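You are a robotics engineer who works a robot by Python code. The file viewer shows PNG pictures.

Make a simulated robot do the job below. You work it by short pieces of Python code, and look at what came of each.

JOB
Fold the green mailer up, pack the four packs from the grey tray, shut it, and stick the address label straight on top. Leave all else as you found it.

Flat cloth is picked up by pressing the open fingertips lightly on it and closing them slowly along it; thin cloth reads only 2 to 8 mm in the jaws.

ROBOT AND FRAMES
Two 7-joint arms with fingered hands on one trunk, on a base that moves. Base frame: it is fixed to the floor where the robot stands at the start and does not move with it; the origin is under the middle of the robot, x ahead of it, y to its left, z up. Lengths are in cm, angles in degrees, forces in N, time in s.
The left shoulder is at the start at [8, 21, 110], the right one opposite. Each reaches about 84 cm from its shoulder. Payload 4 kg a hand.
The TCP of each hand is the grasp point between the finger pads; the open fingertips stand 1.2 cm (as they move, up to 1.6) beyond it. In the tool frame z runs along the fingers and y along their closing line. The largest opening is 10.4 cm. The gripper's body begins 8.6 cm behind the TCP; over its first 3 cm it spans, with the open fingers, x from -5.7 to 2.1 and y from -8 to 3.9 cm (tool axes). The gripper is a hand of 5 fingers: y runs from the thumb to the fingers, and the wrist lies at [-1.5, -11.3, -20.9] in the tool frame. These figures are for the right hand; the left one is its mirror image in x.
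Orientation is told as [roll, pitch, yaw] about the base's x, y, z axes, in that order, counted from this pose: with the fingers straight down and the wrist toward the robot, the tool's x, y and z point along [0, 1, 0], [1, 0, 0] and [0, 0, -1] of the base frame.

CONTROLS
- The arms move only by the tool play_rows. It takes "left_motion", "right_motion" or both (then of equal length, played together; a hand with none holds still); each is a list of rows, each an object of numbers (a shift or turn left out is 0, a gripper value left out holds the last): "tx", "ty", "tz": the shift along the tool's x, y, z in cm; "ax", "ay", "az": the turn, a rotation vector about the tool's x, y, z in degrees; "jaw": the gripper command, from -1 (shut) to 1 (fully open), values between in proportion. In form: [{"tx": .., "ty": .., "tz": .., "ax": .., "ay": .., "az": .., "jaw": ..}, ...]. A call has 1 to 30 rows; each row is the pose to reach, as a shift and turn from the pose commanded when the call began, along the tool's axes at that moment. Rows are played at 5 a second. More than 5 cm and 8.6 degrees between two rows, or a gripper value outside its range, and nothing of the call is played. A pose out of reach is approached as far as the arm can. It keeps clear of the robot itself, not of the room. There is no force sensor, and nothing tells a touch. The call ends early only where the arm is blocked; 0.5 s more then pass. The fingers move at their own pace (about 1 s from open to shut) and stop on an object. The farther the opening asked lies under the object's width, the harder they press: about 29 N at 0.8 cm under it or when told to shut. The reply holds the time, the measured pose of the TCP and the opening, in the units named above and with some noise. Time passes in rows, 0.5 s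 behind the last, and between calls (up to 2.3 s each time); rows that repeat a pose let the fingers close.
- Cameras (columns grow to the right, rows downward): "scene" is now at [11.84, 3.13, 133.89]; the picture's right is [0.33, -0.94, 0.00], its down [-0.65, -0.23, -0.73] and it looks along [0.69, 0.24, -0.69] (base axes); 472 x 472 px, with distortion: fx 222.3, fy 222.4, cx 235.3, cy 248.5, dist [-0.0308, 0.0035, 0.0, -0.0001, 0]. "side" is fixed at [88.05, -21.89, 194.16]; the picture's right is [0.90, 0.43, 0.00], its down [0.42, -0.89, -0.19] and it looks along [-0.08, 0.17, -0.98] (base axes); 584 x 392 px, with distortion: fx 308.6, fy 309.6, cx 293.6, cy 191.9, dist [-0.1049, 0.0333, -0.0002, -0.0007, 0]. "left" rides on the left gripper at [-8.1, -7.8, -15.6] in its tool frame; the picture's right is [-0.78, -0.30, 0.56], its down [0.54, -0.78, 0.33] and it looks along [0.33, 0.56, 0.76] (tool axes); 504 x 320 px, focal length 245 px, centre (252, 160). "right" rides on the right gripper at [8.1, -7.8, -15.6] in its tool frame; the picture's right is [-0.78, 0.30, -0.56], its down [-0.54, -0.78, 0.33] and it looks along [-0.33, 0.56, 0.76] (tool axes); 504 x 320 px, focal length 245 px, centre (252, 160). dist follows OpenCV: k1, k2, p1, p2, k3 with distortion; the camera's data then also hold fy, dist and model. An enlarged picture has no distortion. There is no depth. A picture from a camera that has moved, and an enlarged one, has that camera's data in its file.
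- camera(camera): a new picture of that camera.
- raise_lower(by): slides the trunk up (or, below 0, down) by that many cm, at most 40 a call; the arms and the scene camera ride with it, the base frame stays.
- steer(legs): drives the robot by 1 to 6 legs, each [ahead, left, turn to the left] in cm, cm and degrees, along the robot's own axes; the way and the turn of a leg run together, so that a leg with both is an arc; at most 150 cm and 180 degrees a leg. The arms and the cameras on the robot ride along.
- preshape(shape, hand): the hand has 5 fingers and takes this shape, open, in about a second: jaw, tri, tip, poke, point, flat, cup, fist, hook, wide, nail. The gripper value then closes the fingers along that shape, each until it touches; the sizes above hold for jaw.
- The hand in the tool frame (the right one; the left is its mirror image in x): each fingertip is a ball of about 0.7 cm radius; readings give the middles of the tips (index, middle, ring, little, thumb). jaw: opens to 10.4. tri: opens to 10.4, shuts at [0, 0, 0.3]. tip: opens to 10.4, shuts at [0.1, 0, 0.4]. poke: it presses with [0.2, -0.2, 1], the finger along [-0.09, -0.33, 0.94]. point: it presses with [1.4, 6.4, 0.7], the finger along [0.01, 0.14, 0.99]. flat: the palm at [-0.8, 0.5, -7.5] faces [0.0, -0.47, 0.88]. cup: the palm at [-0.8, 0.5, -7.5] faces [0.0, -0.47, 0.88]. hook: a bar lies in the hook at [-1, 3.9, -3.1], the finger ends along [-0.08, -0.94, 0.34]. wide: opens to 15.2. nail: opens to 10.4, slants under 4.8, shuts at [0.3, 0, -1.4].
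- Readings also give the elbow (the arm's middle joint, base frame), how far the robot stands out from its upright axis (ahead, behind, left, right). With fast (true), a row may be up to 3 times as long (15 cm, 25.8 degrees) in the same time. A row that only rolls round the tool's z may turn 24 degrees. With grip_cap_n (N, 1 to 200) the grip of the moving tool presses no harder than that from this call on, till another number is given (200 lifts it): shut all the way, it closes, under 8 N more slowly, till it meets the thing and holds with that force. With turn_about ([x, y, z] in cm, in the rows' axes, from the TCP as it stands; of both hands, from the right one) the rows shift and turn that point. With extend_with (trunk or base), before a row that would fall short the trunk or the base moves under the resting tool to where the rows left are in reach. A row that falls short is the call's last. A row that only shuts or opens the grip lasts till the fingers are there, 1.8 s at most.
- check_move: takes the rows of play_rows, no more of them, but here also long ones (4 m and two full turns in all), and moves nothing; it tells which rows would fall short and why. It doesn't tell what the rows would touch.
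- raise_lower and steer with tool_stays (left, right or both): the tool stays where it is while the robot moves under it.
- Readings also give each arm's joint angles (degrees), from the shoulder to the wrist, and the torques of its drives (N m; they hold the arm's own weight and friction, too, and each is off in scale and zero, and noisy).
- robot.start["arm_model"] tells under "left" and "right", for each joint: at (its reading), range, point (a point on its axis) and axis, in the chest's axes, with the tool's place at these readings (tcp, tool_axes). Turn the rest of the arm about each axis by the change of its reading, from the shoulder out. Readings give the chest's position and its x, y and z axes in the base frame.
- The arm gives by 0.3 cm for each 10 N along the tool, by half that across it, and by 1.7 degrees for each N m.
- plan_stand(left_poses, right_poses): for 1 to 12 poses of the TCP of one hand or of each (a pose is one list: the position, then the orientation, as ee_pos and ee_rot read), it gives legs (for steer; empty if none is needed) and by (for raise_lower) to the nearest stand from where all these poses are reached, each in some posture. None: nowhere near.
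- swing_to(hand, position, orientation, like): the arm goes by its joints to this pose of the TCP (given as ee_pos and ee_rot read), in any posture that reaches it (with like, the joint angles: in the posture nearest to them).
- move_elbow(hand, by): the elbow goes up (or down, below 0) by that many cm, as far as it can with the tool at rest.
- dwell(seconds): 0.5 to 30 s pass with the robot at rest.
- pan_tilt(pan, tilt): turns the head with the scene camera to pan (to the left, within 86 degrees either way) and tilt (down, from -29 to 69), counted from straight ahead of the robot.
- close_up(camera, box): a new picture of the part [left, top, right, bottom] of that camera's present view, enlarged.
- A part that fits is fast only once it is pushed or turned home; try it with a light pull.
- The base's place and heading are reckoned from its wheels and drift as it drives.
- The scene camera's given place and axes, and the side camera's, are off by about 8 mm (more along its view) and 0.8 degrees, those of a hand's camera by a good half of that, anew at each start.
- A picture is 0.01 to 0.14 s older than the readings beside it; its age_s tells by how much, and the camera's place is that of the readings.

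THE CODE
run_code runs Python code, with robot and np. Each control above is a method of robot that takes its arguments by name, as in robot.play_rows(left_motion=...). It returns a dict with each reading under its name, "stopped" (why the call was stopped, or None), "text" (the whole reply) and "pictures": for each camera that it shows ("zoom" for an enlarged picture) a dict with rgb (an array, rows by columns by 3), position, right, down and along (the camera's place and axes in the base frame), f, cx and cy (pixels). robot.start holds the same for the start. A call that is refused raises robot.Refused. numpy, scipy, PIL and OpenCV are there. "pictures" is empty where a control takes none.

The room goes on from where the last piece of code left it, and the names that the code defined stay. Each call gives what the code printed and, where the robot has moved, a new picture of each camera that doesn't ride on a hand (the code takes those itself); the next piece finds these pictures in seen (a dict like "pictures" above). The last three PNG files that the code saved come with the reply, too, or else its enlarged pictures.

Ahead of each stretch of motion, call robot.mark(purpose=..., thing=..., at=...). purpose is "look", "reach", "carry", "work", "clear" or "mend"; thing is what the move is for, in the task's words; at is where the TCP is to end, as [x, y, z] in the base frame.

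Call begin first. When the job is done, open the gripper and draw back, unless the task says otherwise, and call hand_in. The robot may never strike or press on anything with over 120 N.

Request:
begin()

```text
The code runs in /workdir/runs/start0.
clock: 0.0
left_ee_pos: [40.6, 33.72, 91.25]
left_ee_rot: [-0.1, 0.1, 0.0]
left_gripper_width: 10.36
left_shape: jaw
left_fingertips: [[-0.6, 5.77, 0.3], [1.21, 5.89, 0.42], [2.71, 6.03, 0.04], [4.28, 5.71, -1.85], [-0.07, -5.93, 0.25]]
left_joint angles: [56.6, 37.0, -26.0, 122.3, 37.2, -115.1, -2.1]
left_joint torques: [0.12, 8.58, 1.89, 2.8, 0.0, 0.82, -0.07]
left_elbow: [16.23, 35.42, 85.18]
right_ee_pos: [51.9, -5.11, 95.09]
right_ee_rot: [-0.2, 0.1, 0.0]
right_gripper_width: 10.34
right_shape: jaw
right_fingertips: [[0.6, 5.84, 0.34], [-1.09, 5.9, 0.42], [-2.85, 5.87, 0.09], [-4.27, 5.7, -1.88], [0.11, -5.89, 0.23]]
right_joint angles: [-18.6, 50.6, -6.9, 98.9, -10.2, -114.8, 17.4]
right_joint torques: [0.27, 11.81, 0.55, 3.71, -0.14, 0.89, -0.06]
right_elbow: [28.78, -14.37, 89.53]
trunk travel left (down, up): [-47.5, 36.5]
robot x, y, heading: [-0.16, 0.02, -0.0]
stands out: [59.6, 27.0, 42.5, 29.1]
chest position: [0.32, 0.1, 110.0]
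chest axes: [[1.0, 0.0, -0.0024], [0.0, 1.0, -0.001], [0.0024, 0.001, 1.0]]
head pan, tilt: [19.4, 43.3]
at 0 s; pictures: scene, side
```

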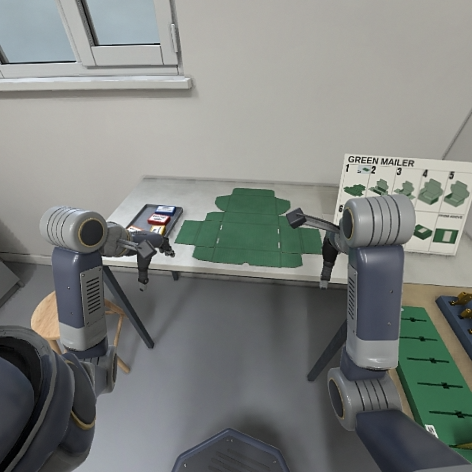

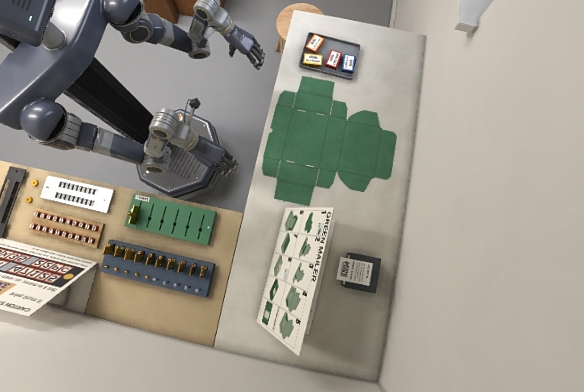

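```python
import json
from PIL import Image
s=robot.start
print(s.keys())
print(json.dumps(s['arm_model'],default=str)[:3000])
for k,p in s['pictures'].items():
    print(k,{a:b for a,b in p.items() if a!='rgb'})
r=robot.close_up(camera='scene',box=[330,140,472,282])
Image.fromarray(r['pictures']['zoom']['rgb']).save('a.png');print(r['text'],r['pictures']['zoom']['rgb'].shape)
r=robot.close_up(camera='side',box=[240,195,400,365])
Image.fromarray(r['pictures']['zoom']['rgb']).save('b.png')
r=robot.close_up(camera='side',box=[250,60,410,220])
Image.fromarray(r['pictures']['zoom']['rgb']).save('c.png')
```

```text
dict_keys(['stopped', 'text', 'clock', 'left_ee_pos', 'left_ee_rot', 'left_gripper_width', 'left_shape', 'left_fingertips', 'left_joint angles', 'left_joint torques', 'left_elbow', 'right_ee_pos', 'right_ee_rot', 'right_gripper_width', 'right_shape', 'right_fingertips', 'right_joint angles', 'right_joint torques', 'right_elbow', 'trunk travel left (down, up)', 'robot x, y, heading', 'stands out', 'chest position', 'chest axes', 'head pan, tilt', 'pictures', 'arm_model'])
{"left": {"at": [56.61, 37.05, -26.0, 122.31, 37.18, -115.13, -2.12], "range": [[-107.0, 107.0], [-66.0, 124.0], [-147.0, 147.0], [2.0, 147.0], [-164.0, 164.0], [-115.0, 115.0], [-172.0, 172.0]], "point": [[7.72, 20.88, 7.05], [7.74, 20.89, 0.05], [10.74, 25.42, -7.12], [16.22, 35.29, -24.94], [19.3, 34.37, -15.68], [28.76, 35.03, 2.38], [32.99, 35.04, -3.19]], "axis": [[-0.0024, -0.001, 1.0], [0.8349, -0.5503, 0.0014], [-0.3335, -0.5039, 0.7968], [0.5585, -0.7865, -0.2636], [-0.4637, -0.0326, -0.8854], [0.0294, -0.9993, 0.0214], [-0.6047, -0.0007, 0.7964]], "slides": [false, false, false, false, false, false, false], "tcp": [40.18, 33.55, -18.5], "tool_axes": [[0.0001, 1.0, 0.001], [1.0, -0.0001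, 0.0036], [0.0036, 0.001, -1.0]]}, "right": {"at": [-18.63, 50.58, -6.88, 98.93, -10.23, -114.76, 17.43], "range": [[-107.0, 107.0], [-66.0, 124.0], [-147.0, 147.0], [2.0, 147.0], [-164.0, 164.0], [-115.0, 115.0], [-172.0, 172.0]], "point": [[7.72, -21.12, 7.01], [7.74, -21.11, 0.01], [14.34, -18.88, -5.69], [28.63, -14.32, -20.52], [31.2, -12.29, -11.28], [40.11, -6.75, 6.22], [44.34, -6.74, 0.64]], "axis": [[0.0024, 0.001, -1.0], [0.3194, -0.9476, -0.0002], [0.7335, 0.2474, -0.633], [0.389, -0.9166, 0.0926], [0.4367, 0.2719, 0.8575], [0.2388, -0.9541, 0.1809], [0.6047, 0.0003, -0.7965]], "slides": [false, false, false, false, false, false, false], "tcp": [51.53, -5.24, -14.66], "tool_axes": [[-0.0002, 1.0, 0.0002], [1.0, 0.0002, 0.0036], [0.0036, 0.0002, -1.0]]}}
scene {'position': array([ 11.84,   3.13, 133.89]), 'right': array([ 3.314e-01, -9.435e-01,  2.000e-04]), 'down': array([-0.6488, -0.228 , -0.726 ]), 'along': array([ 0.685 ,  0.2405, -0.6877]), 'f': 222.3, 'cx': 235.3, 'cy': 248.5, 'fy': 222.4, 'dist': array([-0.0308,  0.0035,  0.    , -0.0001,  0.    ]), 'model': 'radial', 'age_s': 0.084}
right {'position': array([ 44.28,   3.09, 110.73]), 'right': array([ 0.2975, -0.7746,  0.5582]), 'down': array([-0.7759, -0.5367, -0.3315]), 'along': array([ 0.5563, -0.3345, -0.7607]), 'f': 245.1, 'cx': 252.0, 'cy': 160.0, 'age_s': 0.091}
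left {'position': array([ 32.9 ,  25.62, 106.77]), 'right': array([-0.2967, -0.7771, -0.5551]), 'down': array([-0.778 ,  0.5338, -0.3314]), 'along': array([ 0.5538,  0.3335, -0.763 ]), 'f': 245.1, 'cx': 252.0, 'cy': 160.0, 'age_s': 0.079}
side {'position': array([ 88.05, -21.89, 194.16]), 'right': array([0.9028, 0.4301, 0.    ]), 'down': array([ 0.4221, -0.8861, -0.1913]), 'along': array([-0.0823,  0.1727, -0.9815]), 'f': 308.6, 'cx': 293.6, 'cy': 191.9, 'fy': 309.6, 'dist': array([-0.1049,  0.0333, -0.0002, -0.0007,  0.    ]), 'model': 'radial', 'age_s': 0.102}
3.13 times; it has an f, cx and cy of its own (472, 472, 3)
at 0 s; pictures: a.png, b.png, c.png
```

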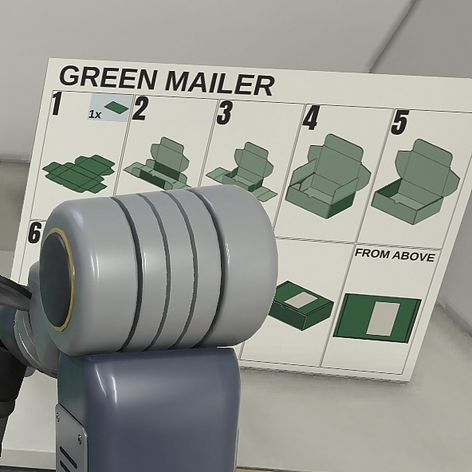

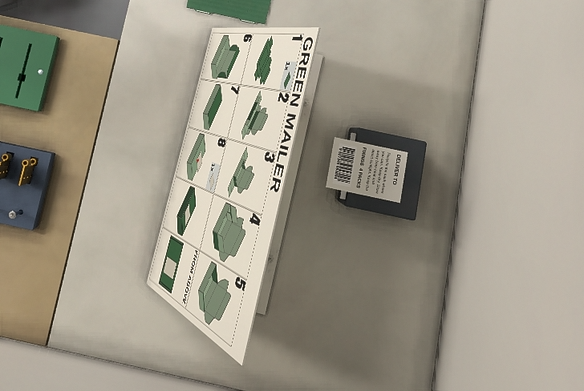

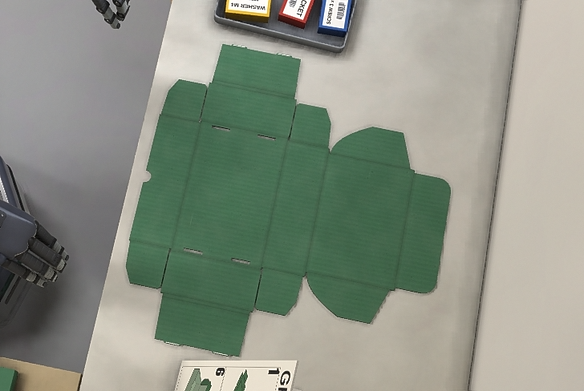

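```python
import cv2
def zoom(cam,box,name=None,scale=1.0,rot=0):
    r=robot.close_up(camera=cam,box=[int(b) for b in box]); p=r['pictures']['zoom']
    if name:
        im=Image.fromarray(p['rgb'])
        if scale!=1: im=im.resize((int(im.width*scale),int(im.height*scale)),Image.LANCZOS)
        if rot: im=im.rotate(rot,expand=True)
        im.save(name)
    return p
zoom('scene',[338,158,410,230],'a.png',2)
zoom('scene',[398,158,472,232],'b.png',2)
zoom('side',[255,200,335,290],'c.png',2,rot=100)
```

```text
at 0 s; pictures: a.png, b.png, c.png
```

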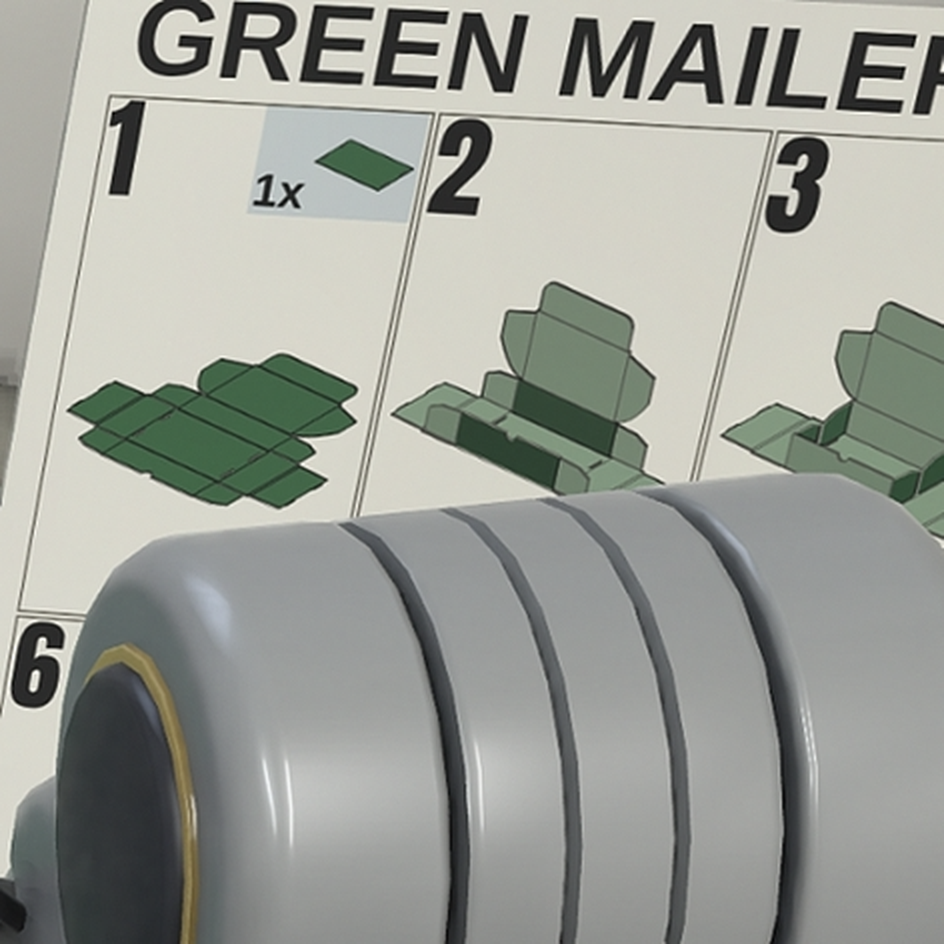

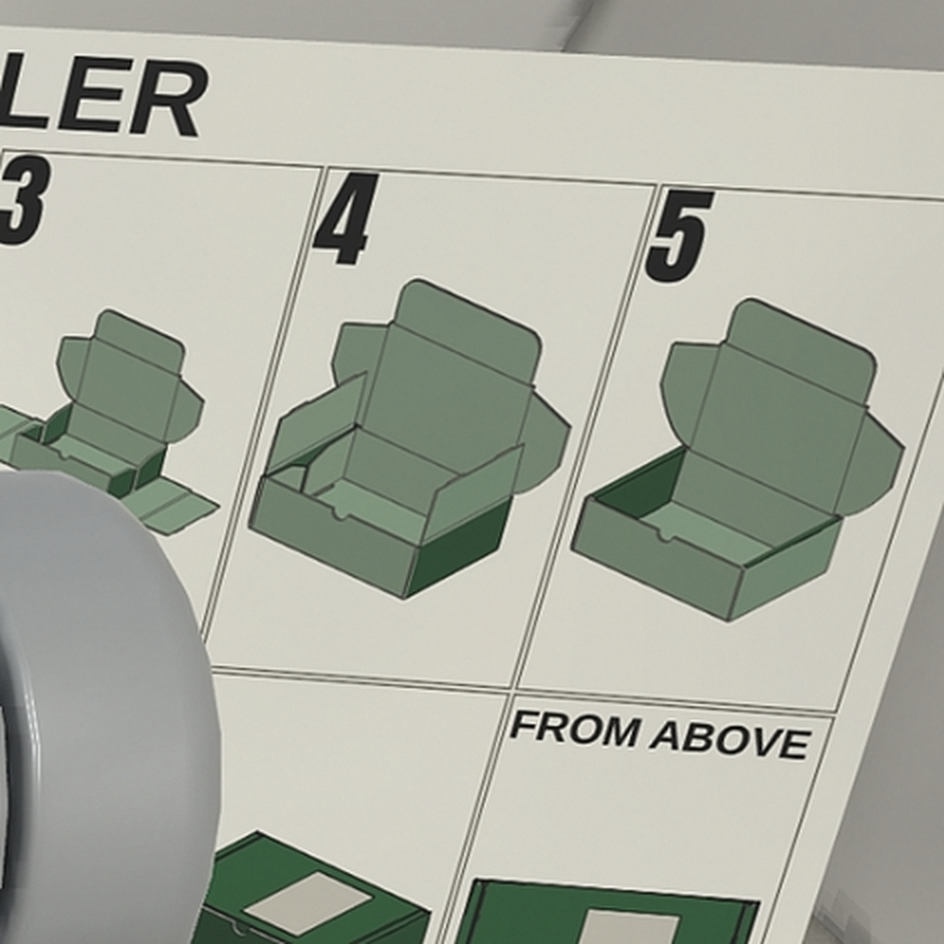

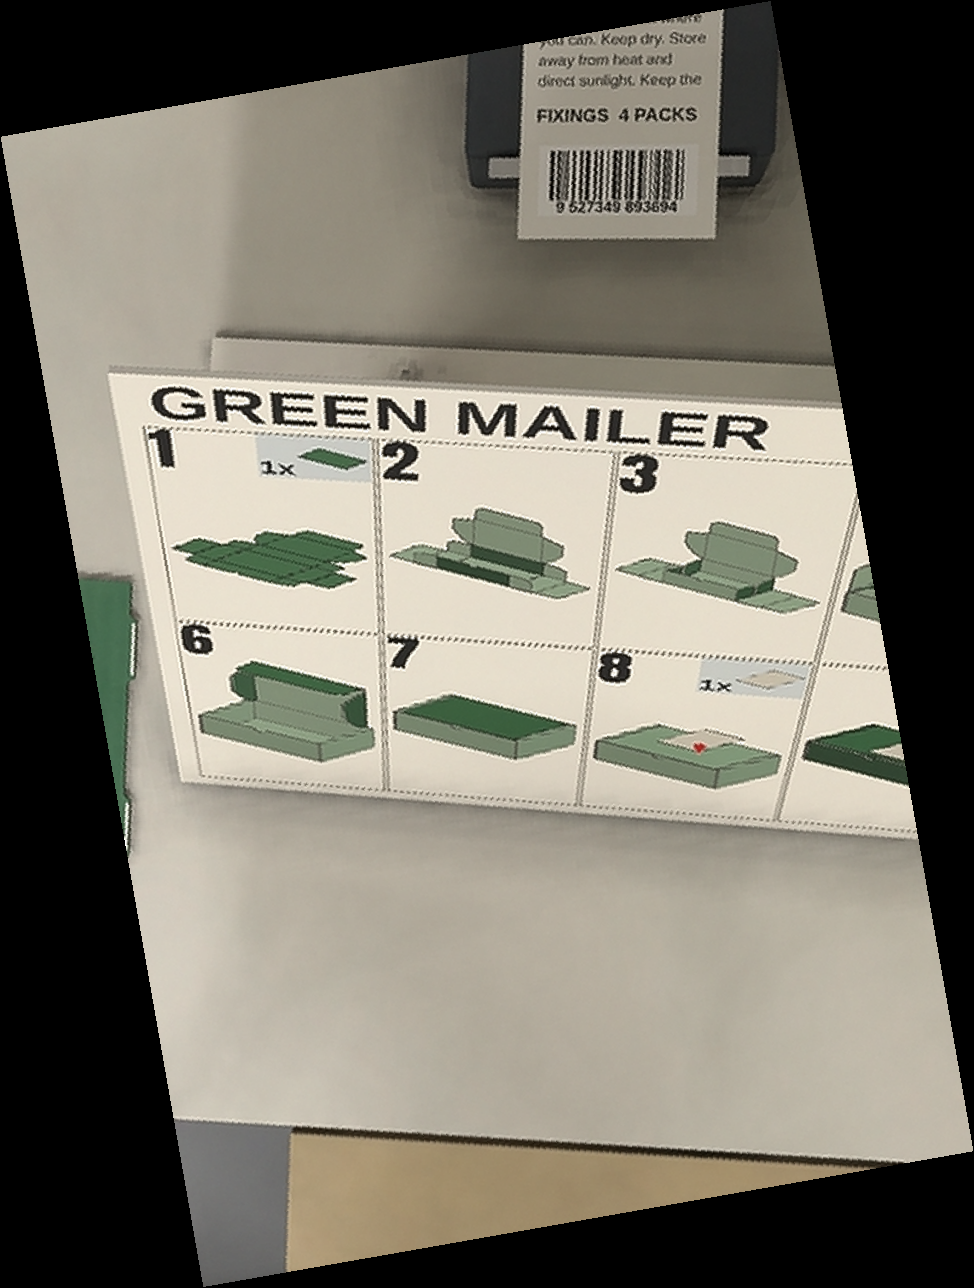

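```python
zoom('side',[240,275,335,360],'a.png',2,rot=100)
zoom('side',[285,25,375,85],'b.png',2)
zoom('side',[315,240,405,300],'c.png',2)
```

```text
at 0 s; pictures: a.png, b.png, c.png
```

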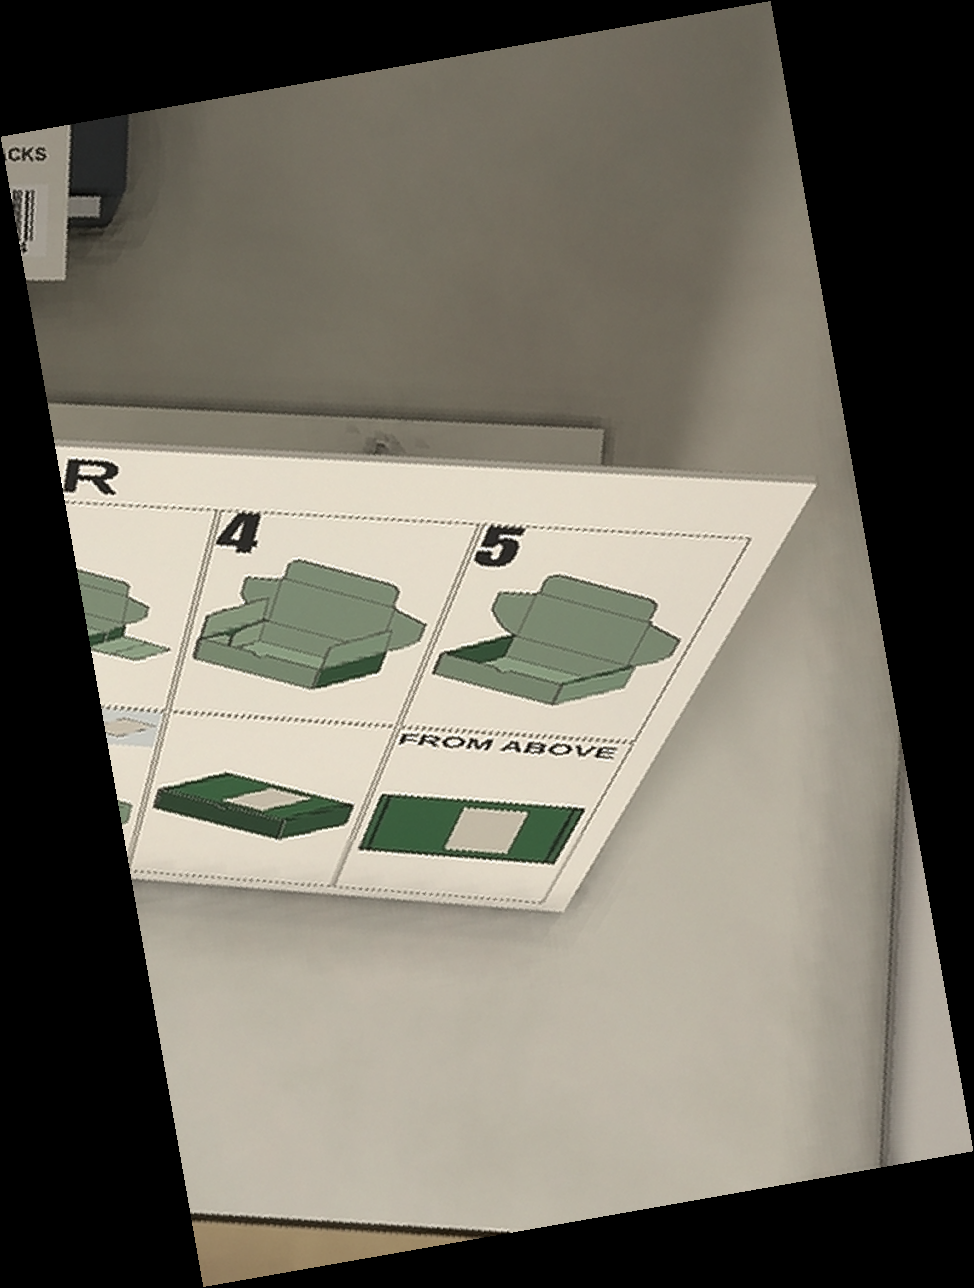

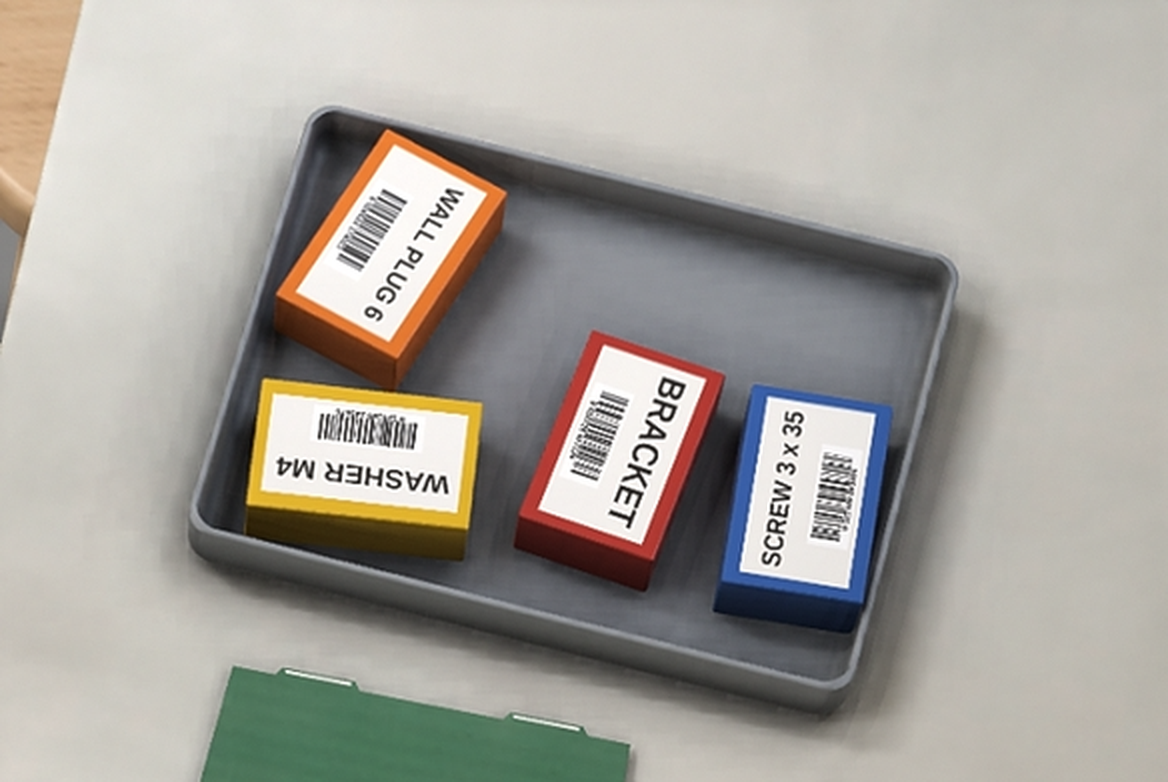

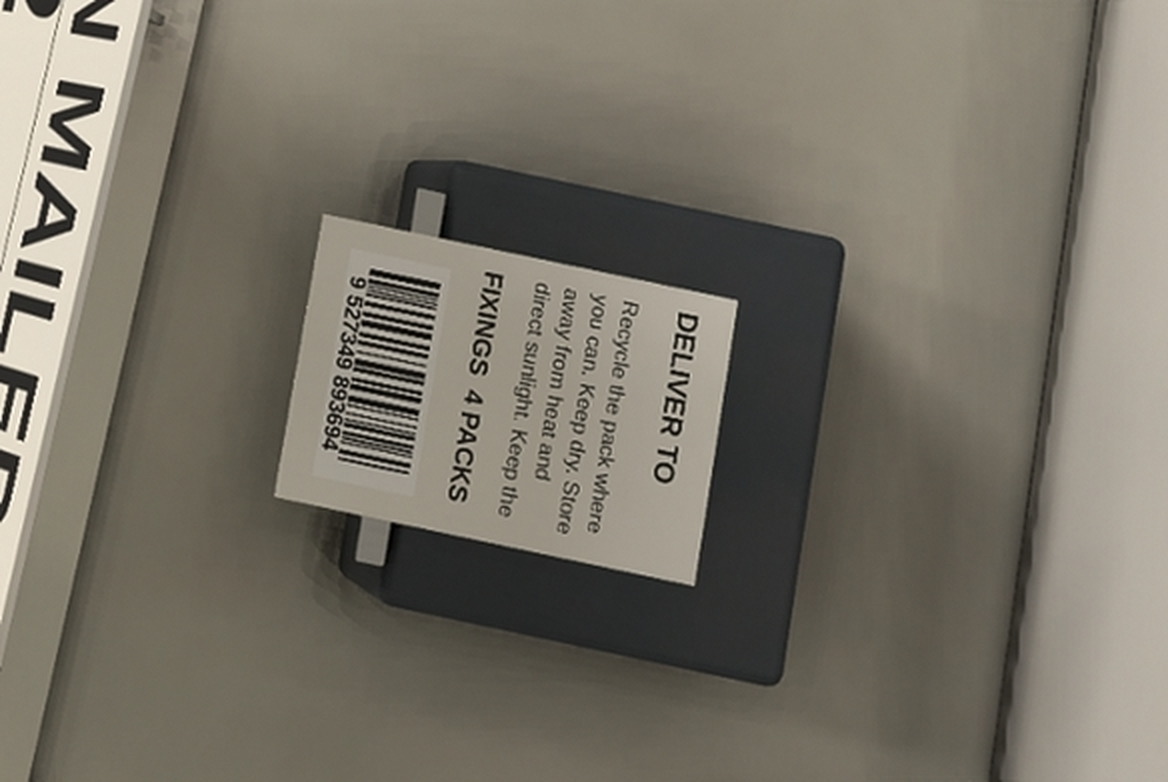

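```python
def cam(c,name=None,scale=2):
    p=robot.camera(camera=c)['pictures'][c]
    if name:
        im=Image.fromarray(p['rgb']); im.resize((int(im.width*scale),int(im.height*scale)),Image.LANCZOS).save(name)
    return p
def ray(p,u,v):
    x=(u-p['cx'])/p['f']; y=(v-p['cy'])/p.get('fy',p['f'])
    if 'dist' in p and p['dist'] is not None:
        K=np.array([[p['f'],0,p['cx']],[0,p.get('fy',p['f']),p['cy']],[0,0,1.]])
        q=cv2.undistortPointsIter(np.array([[[u,v]]],float),K,np.array(p['dist'],float),None,None,(3,100,1e-9))[0,0]; x,y=q
    d=np.array(p['right'])*x+np.array(p['down'])*y+np.array(p['along'])
    return np.array(p['position'],float),d/np.linalg.norm(d)
def onz(p,u,v,z):
    o,d=ray(p,u,v); return o+d*(z-o[2])/d[2]
def proj(p,P):
    P=np.atleast_2d(np.array(P,float))-np.array(p['position'])
    X=P@np.array(p['right']);Y=P@np.array(p['down']);Z=P@np.array(p['along'])
    x=X/Z;y=Y/Z
    if 'dist' in p and p['dist'] is not None:
        k1,k2,p1,p2,k3=p['dist']; r2=x*x+y*y; k=1+k1*r2+k2*r2**2+k3*r2**3
        x,y=x*k+2*p1*x*y+p2*(r2+2*x*x), y*k+p1*(r2+2*y*y)+2*p2*x*y
    return np.stack([x*p['f']+p['cx'],y*p.get('fy',p['f'])+p['cy']],1)
def tri(*obs):
    A=np.zeros((3,3));b=np.zeros(3);R=[]
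    for p,u,v in obs:
        o,d=ray(p,u,v);M=np.eye(3)-np.outer(d,d);A+=M;b+=M@o;R.append((o,M))
    X=np.linalg.solve(A,b); return X,[round(float(np.linalg.norm(M@(X-o))),2) for o,M in R]
L0=cam('left','a.png');R0=cam('right','b.png')
Zs=zoom('scene',[165,160,335,330],'c.png',2)
print({a:b for a,b in Zs.items() if a!='rgb'})
```

```text
{'position': array([ 11.84,   3.13, 133.89]), 'right': array([ 3.314e-01, -9.435e-01,  2.000e-04]), 'down': array([-0.6488, -0.228 , -0.726 ]), 'along': array([ 0.685 ,  0.2405, -0.6877]), 'f': 610.9, 'cx': 194.8, 'cy': 245.7, 'age_s': 0.084}
at 0 s; pictures: a.png, b.png, c.png
```

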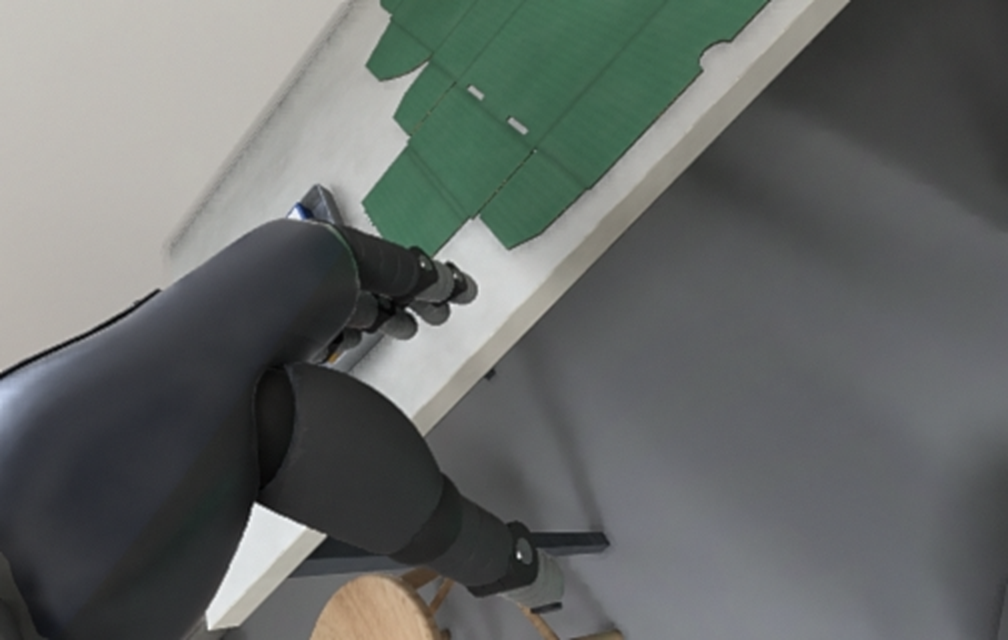

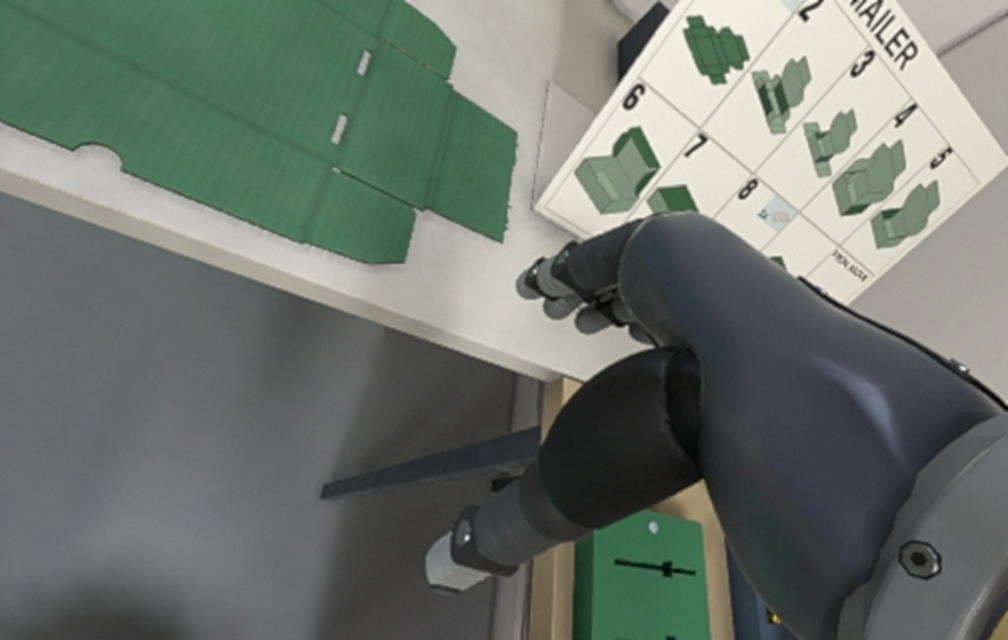

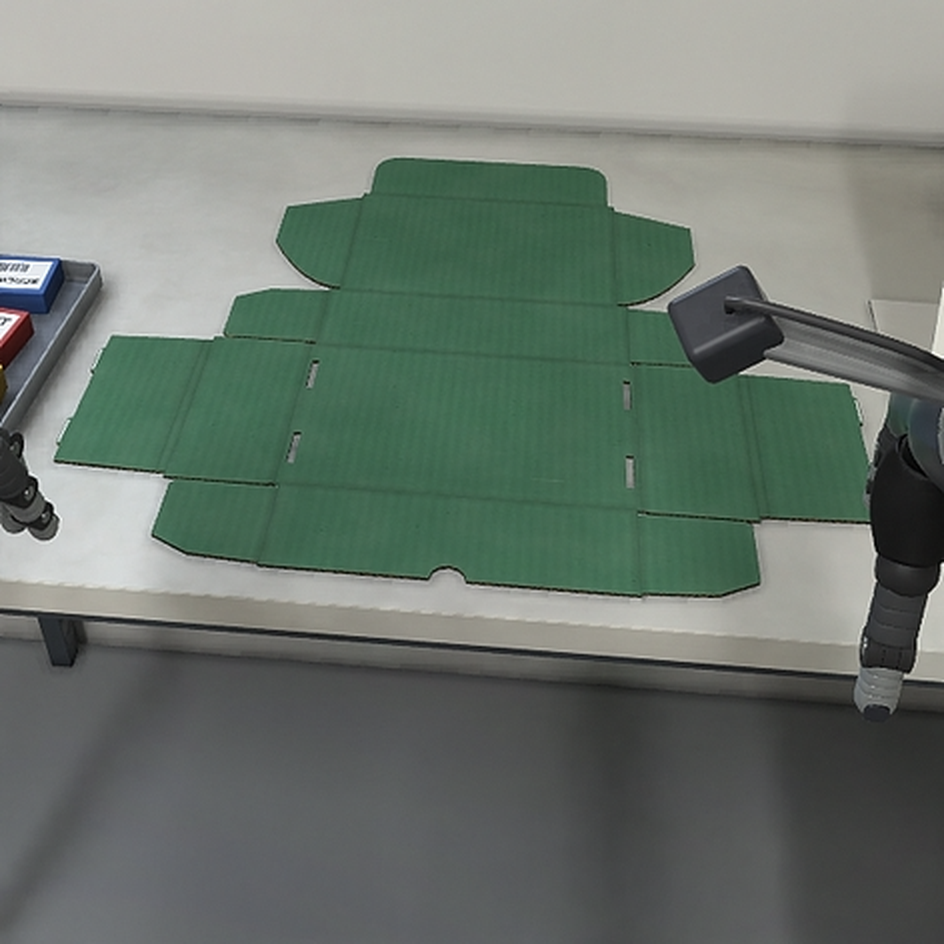

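```python
Zd=zoom('side',[250,60,410,220])
im=Image.fromarray(Zd['rgb']).resize((584*2,391*2 if Zd['rgb'].shape[0]==391 else 392*2),Image.LANCZOS); im.save('a.png'); print(Zd['rgb'].shape)
# slots: left-far, left-near, right-far, right-near
sc={'lf':(313,374),'ln':(294,447),'rf':(627,395),'rn':(630,472)}
sd={'lf':(267,137),'ln':(221,128),'rf':(241,261),'rn':(194,251)}
lc={'lf':(476,93),'ln':(517,126)}
rc={'rf':(364,63),'rn':(340,128)}
h=lambda q:((q[0]+.5)/2-.5,(q[1]+.5)/2-.5)
for k in sc:
    ob=[(Zs,*h(sc[k])),(Zd,*sd[k])]
    print(k,'sc+sd',tri(*ob))
    o3=(L0,*h(lc[k])) if k in lc else (R0,*h(rc[k]))
    print('  sc+h',tri(ob[0],o3),' sd+h',tri(ob[1],o3),' all',tri(*ob,o3))
```

```text
(391, 584, 3)
lf sc+sd (array([74.7787416 , 31.12295815, 80.43846062]), [0.11, 0.11])
  sc+h (array([75.4656221 , 31.44565355, 80.13099776]), [0.3, 0.3])  sd+h (array([74.81848235, 31.33008524, 80.72709014]), [0.2, 0.2])  all (array([74.81634968, 31.24165734, 80.57950414]), [0.29, 0.07, 0.35])
ln sc+sd (array([67.1864738 , 29.3847356 , 80.33313209]), [0.07, 0.07])
  sc+h (array([67.78278598, 29.66304832, 80.0930272 ]), [0.3, 0.3])  sd+h (array([67.27007339, 29.52589208, 80.70335297]), [0.21, 0.21])  all (array([67.2438027 , 29.47372393, 80.52254323]), [0.27, 0.1, 0.36])
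rf sc+sd (array([79.82051477,  9.78890111, 80.48374057]), [0.25, 0.25])
  sc+h (array([76.91772133,  9.33460957, 82.83665621]), [0.14, 0.14])  sd+h (array([79.84632167,  9.99060539, 80.52245351]), [0.04, 0.04])  all (array([79.81896338,  9.84019733, 80.50192654]), [0.3, 0.2, 0.11])
rn sc+sd (array([72.27123226,  8.07637349, 80.29462913]), [0.28, 0.28])
  sc+h (array([72.8792335 ,  8.03808398, 79.82156131]), [0.22, 0.22])  sd+h (array([72.33865952,  8.189537  , 80.61016141]), [0.08, 0.08])  all (array([72.30476136,  8.07965431, 80.42177402]), [0.33, 0.24, 0.14])
at 0 s; pictures: a.png
```

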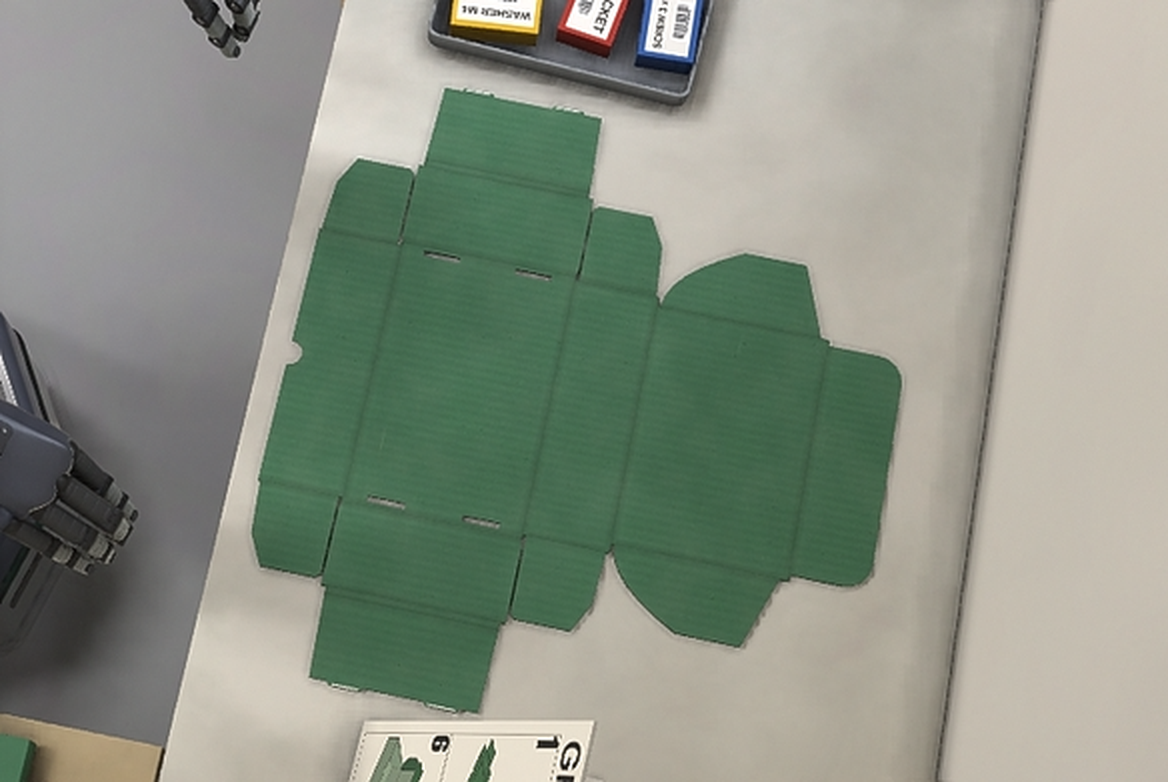

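```python
from PIL import ImageDraw
C0=np.array([73.55,19.66]); TH=np.radians(13.15)
def Rz(a): c,s_=np.cos(a),np.sin(a); return np.array([[c,-s_,0],[s_,c,0],[0,0,1.]])
def B2W(u,v,z,C=None,th=None):
    C=C0 if C is None else C; th=TH if th is None else th
    return Rz(th)@np.array([u,v,z],float)+np.array([C[0],C[1],0])
def W2B(P,C=None,th=None):
    C=C0 if C is None else C; th=TH if th is None else th
    return Rz(-th)@(np.array(P,float)-np.array([C[0],C[1],0]))
def ortho(ps,ur,vr,z,name,S=16,step=5,C=None,th=None):
    C=C0 if C is None else C; th=TH if th is None else th
    if isinstance(ps,dict): ps=[ps]
    H=int((ur[1]-ur[0])*S);W=int((vr[1]-vr[0])*S)
    vv,uu=np.meshgrid(vr[1]-(np.arange(W)+.5)/S,ur[1]-(np.arange(H)+.5)/S)
    P=np.stack([uu,vv,np.full_like(uu,z)],-1).reshape(-1,3)@Rz(th).T+np.array([C[0],C[1],0])
    out=np.zeros((H,W,3),np.uint8)
    for p in ps:
        q=proj(p,P).reshape(H,W,2).astype(np.float32)
        im=cv2.remap(p['rgb'],q[...,0],q[...,1],cv2.INTER_CUBIC)
        m=(q[...,0]>1)&(q[...,0]<p['rgb'].shape[1]-2)&(q[...,1]>1)&(q[...,1]<p['rgb'].shape[0]-2)
        out[m]=im[m]
    im=Image.fromarray(out);d=ImageDraw.Draw(im,'RGBA')
    for u in np.arange(np.ceil(ur[0]/step)*step,ur[1],step):
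        y=(ur[1]-u)*S;d.line([0,y,W,y],fill=(255,255,0,70));d.text((2,y),'%g'%u,fill=(255,0,0))
    for v in np.arange(np.ceil(vr[0]/step)*step,vr[1],step):
        x=(vr[1]-v)*S;d.line([x,0,x,H],fill=(255,255,0,70));d.text((x,2),'%g'%v,fill=(255,0,0))
    im.save(name);return out
Z1=zoom('side',[255,70,345,130]);Z2=zoom('side',[255,115,345,175]);Z3=zoom('side',[255,150,345,210]);Z4=zoom('side',[320,100,410,160]);Z5=zoom('side',[320,140,410,200])
ortho([Zd,Z1,Z2,Z3,Z4,Z5],(-20,40),(-30,30),80.5,'a.png',S=20)
sd0=cam('side')
ortho([sd0],(-90,50),(-100,70),80.3,'b.png',S=7,step=10)
```

```text
at 0 s; pictures: a.png, b.png
```

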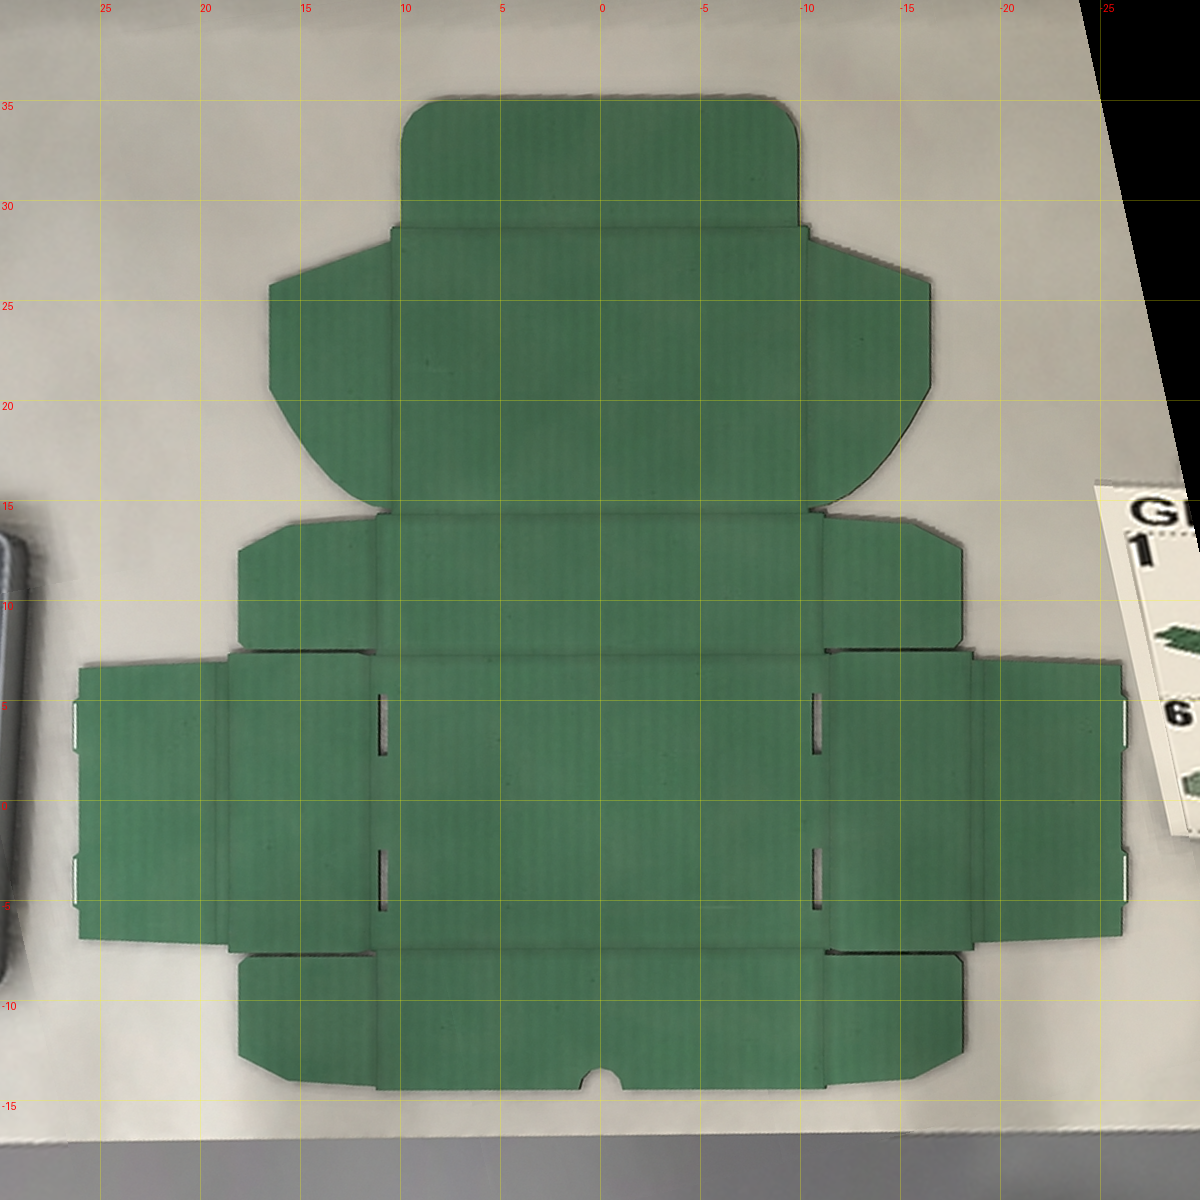

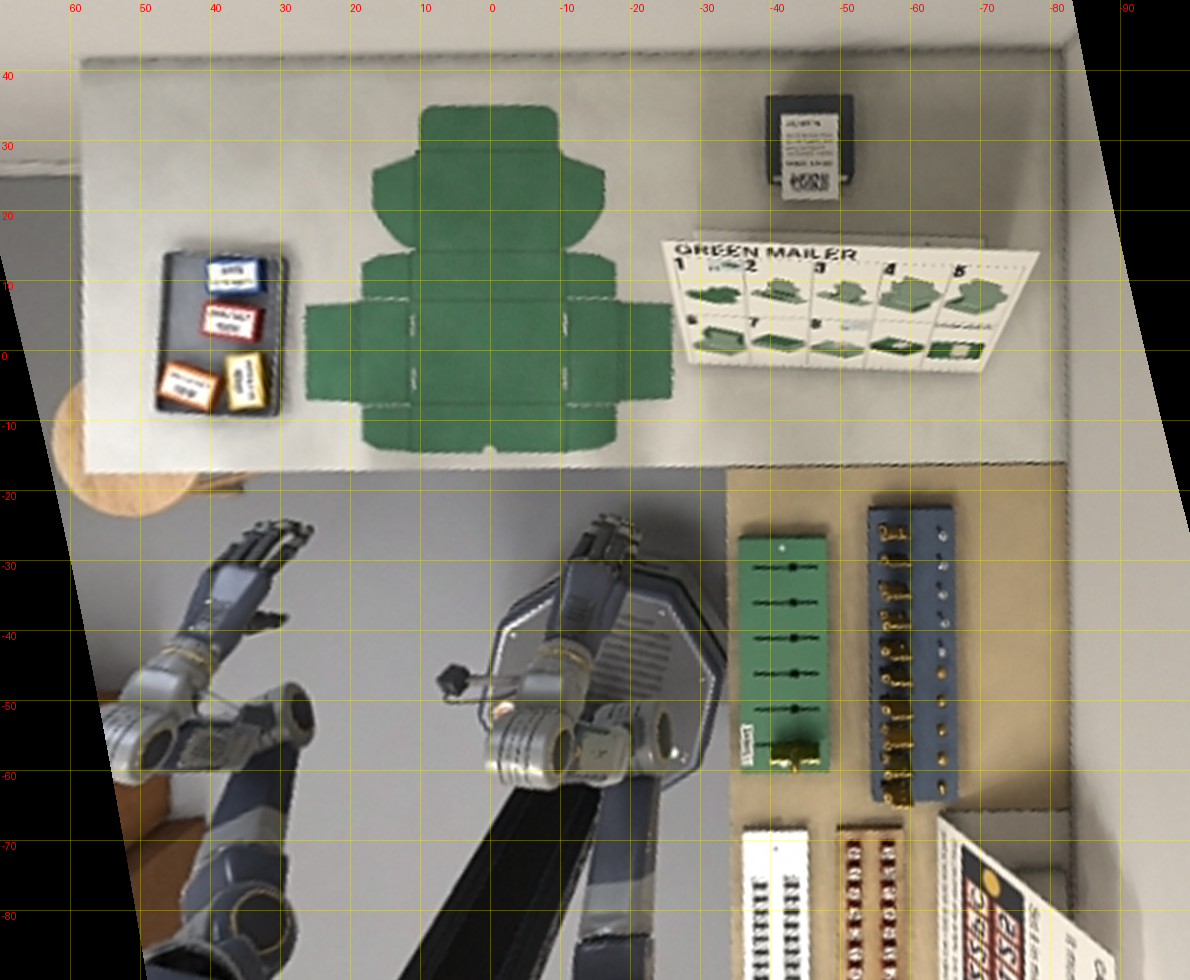

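```python
S1=zoom('scene',[170,200,250,280],'a.png',2);S2=zoom('scene',[250,200,330,280],'b.png',2);S3=zoom('scene',[212,170,292,250])
ortho([Zs,S1,S2,S3],(-20,40),(-30,30),80.5,'c.png',S=20)
```

```text
at 0 s; pictures: a.png, b.png, c.png
```

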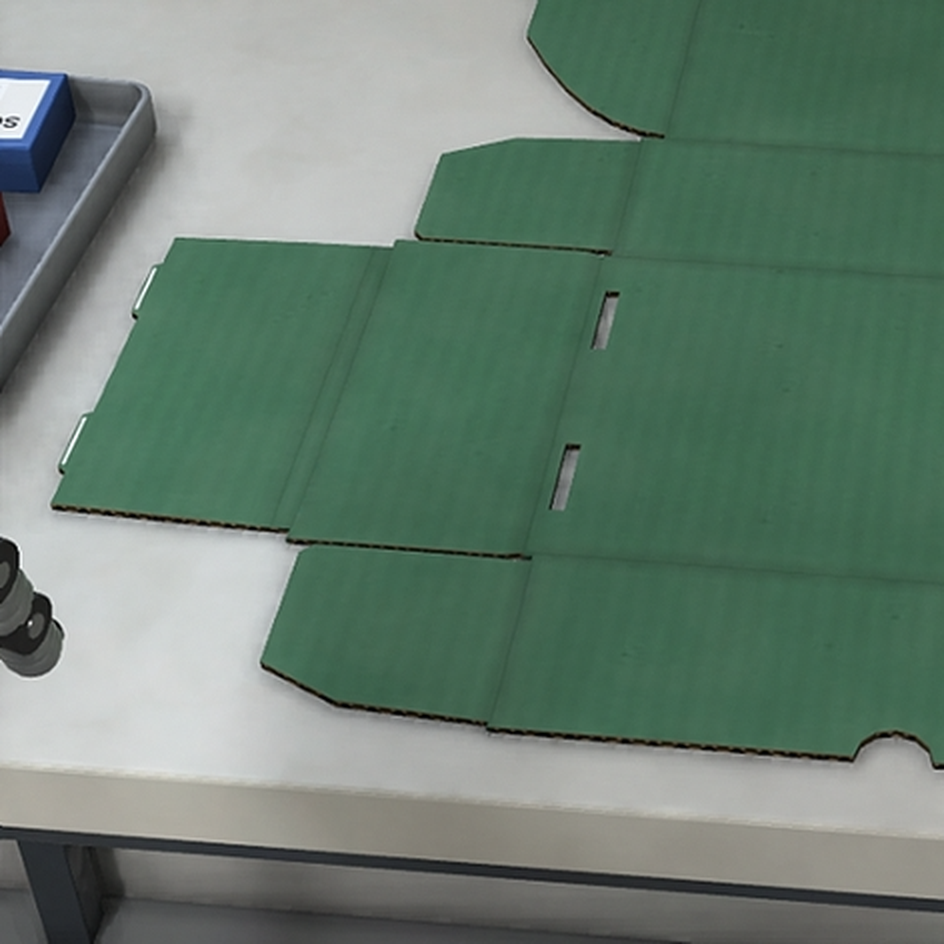

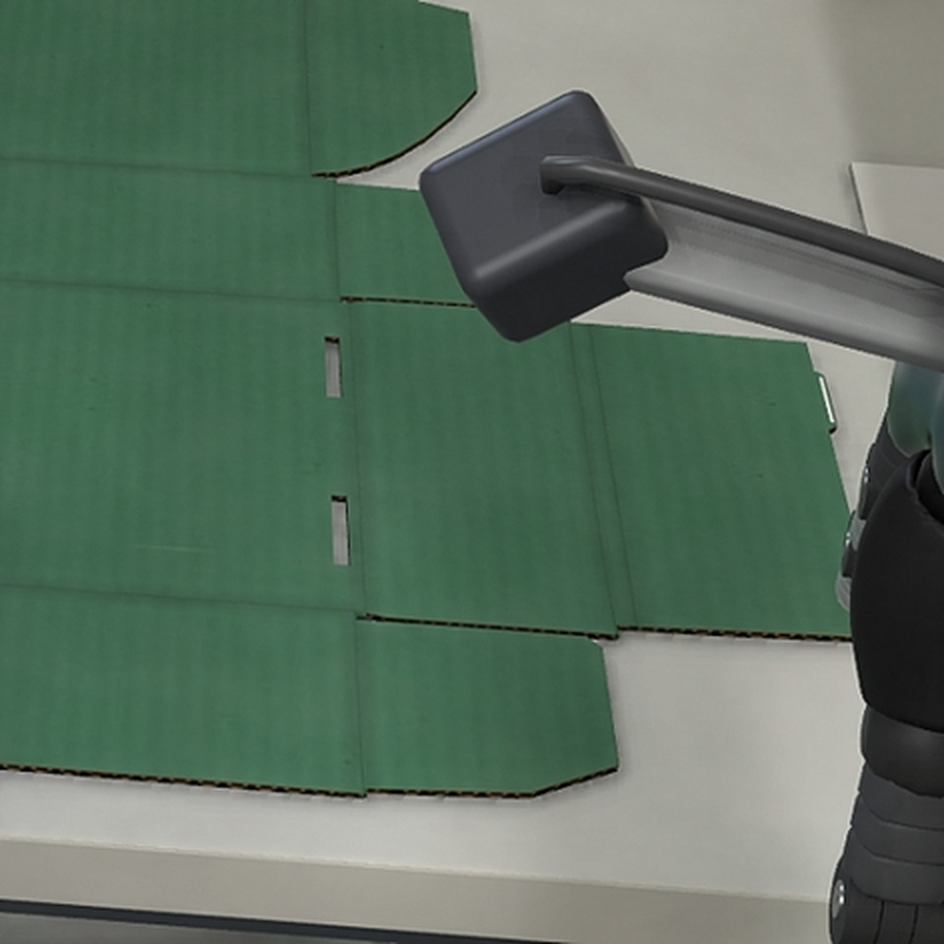

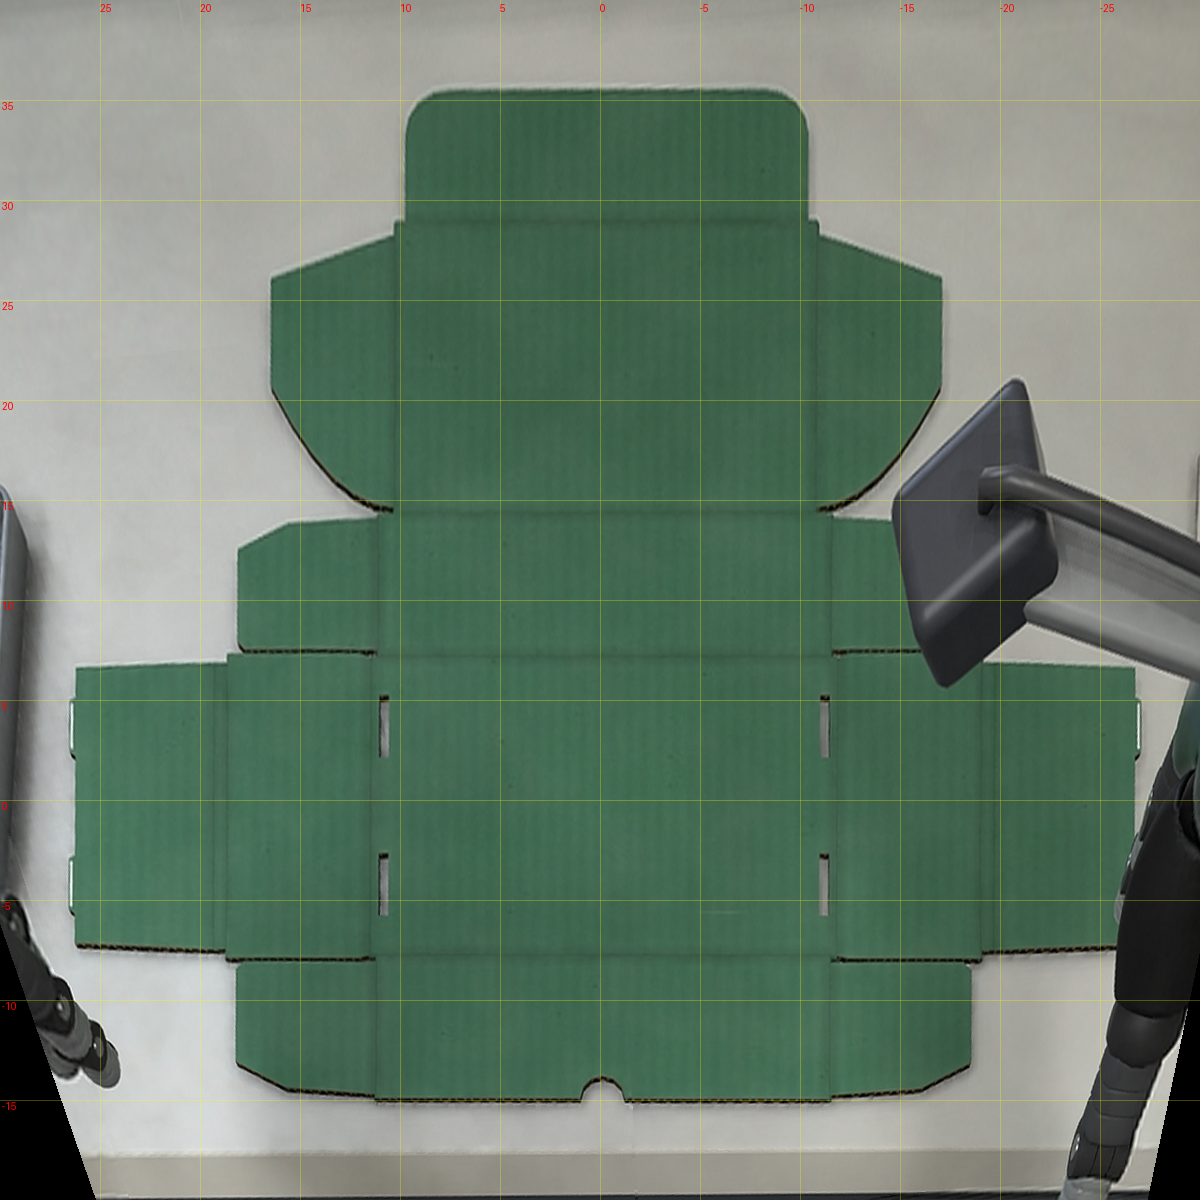

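```python
zoom('right',[195,245,295,310],'a.png',2)
zoom('right',[245,100,345,180],'b.png',2)
zoom('side',[130,0,330,200],'c.png',2)
```

```text
at 0 s; pictures: a.png, b.png, c.png
```

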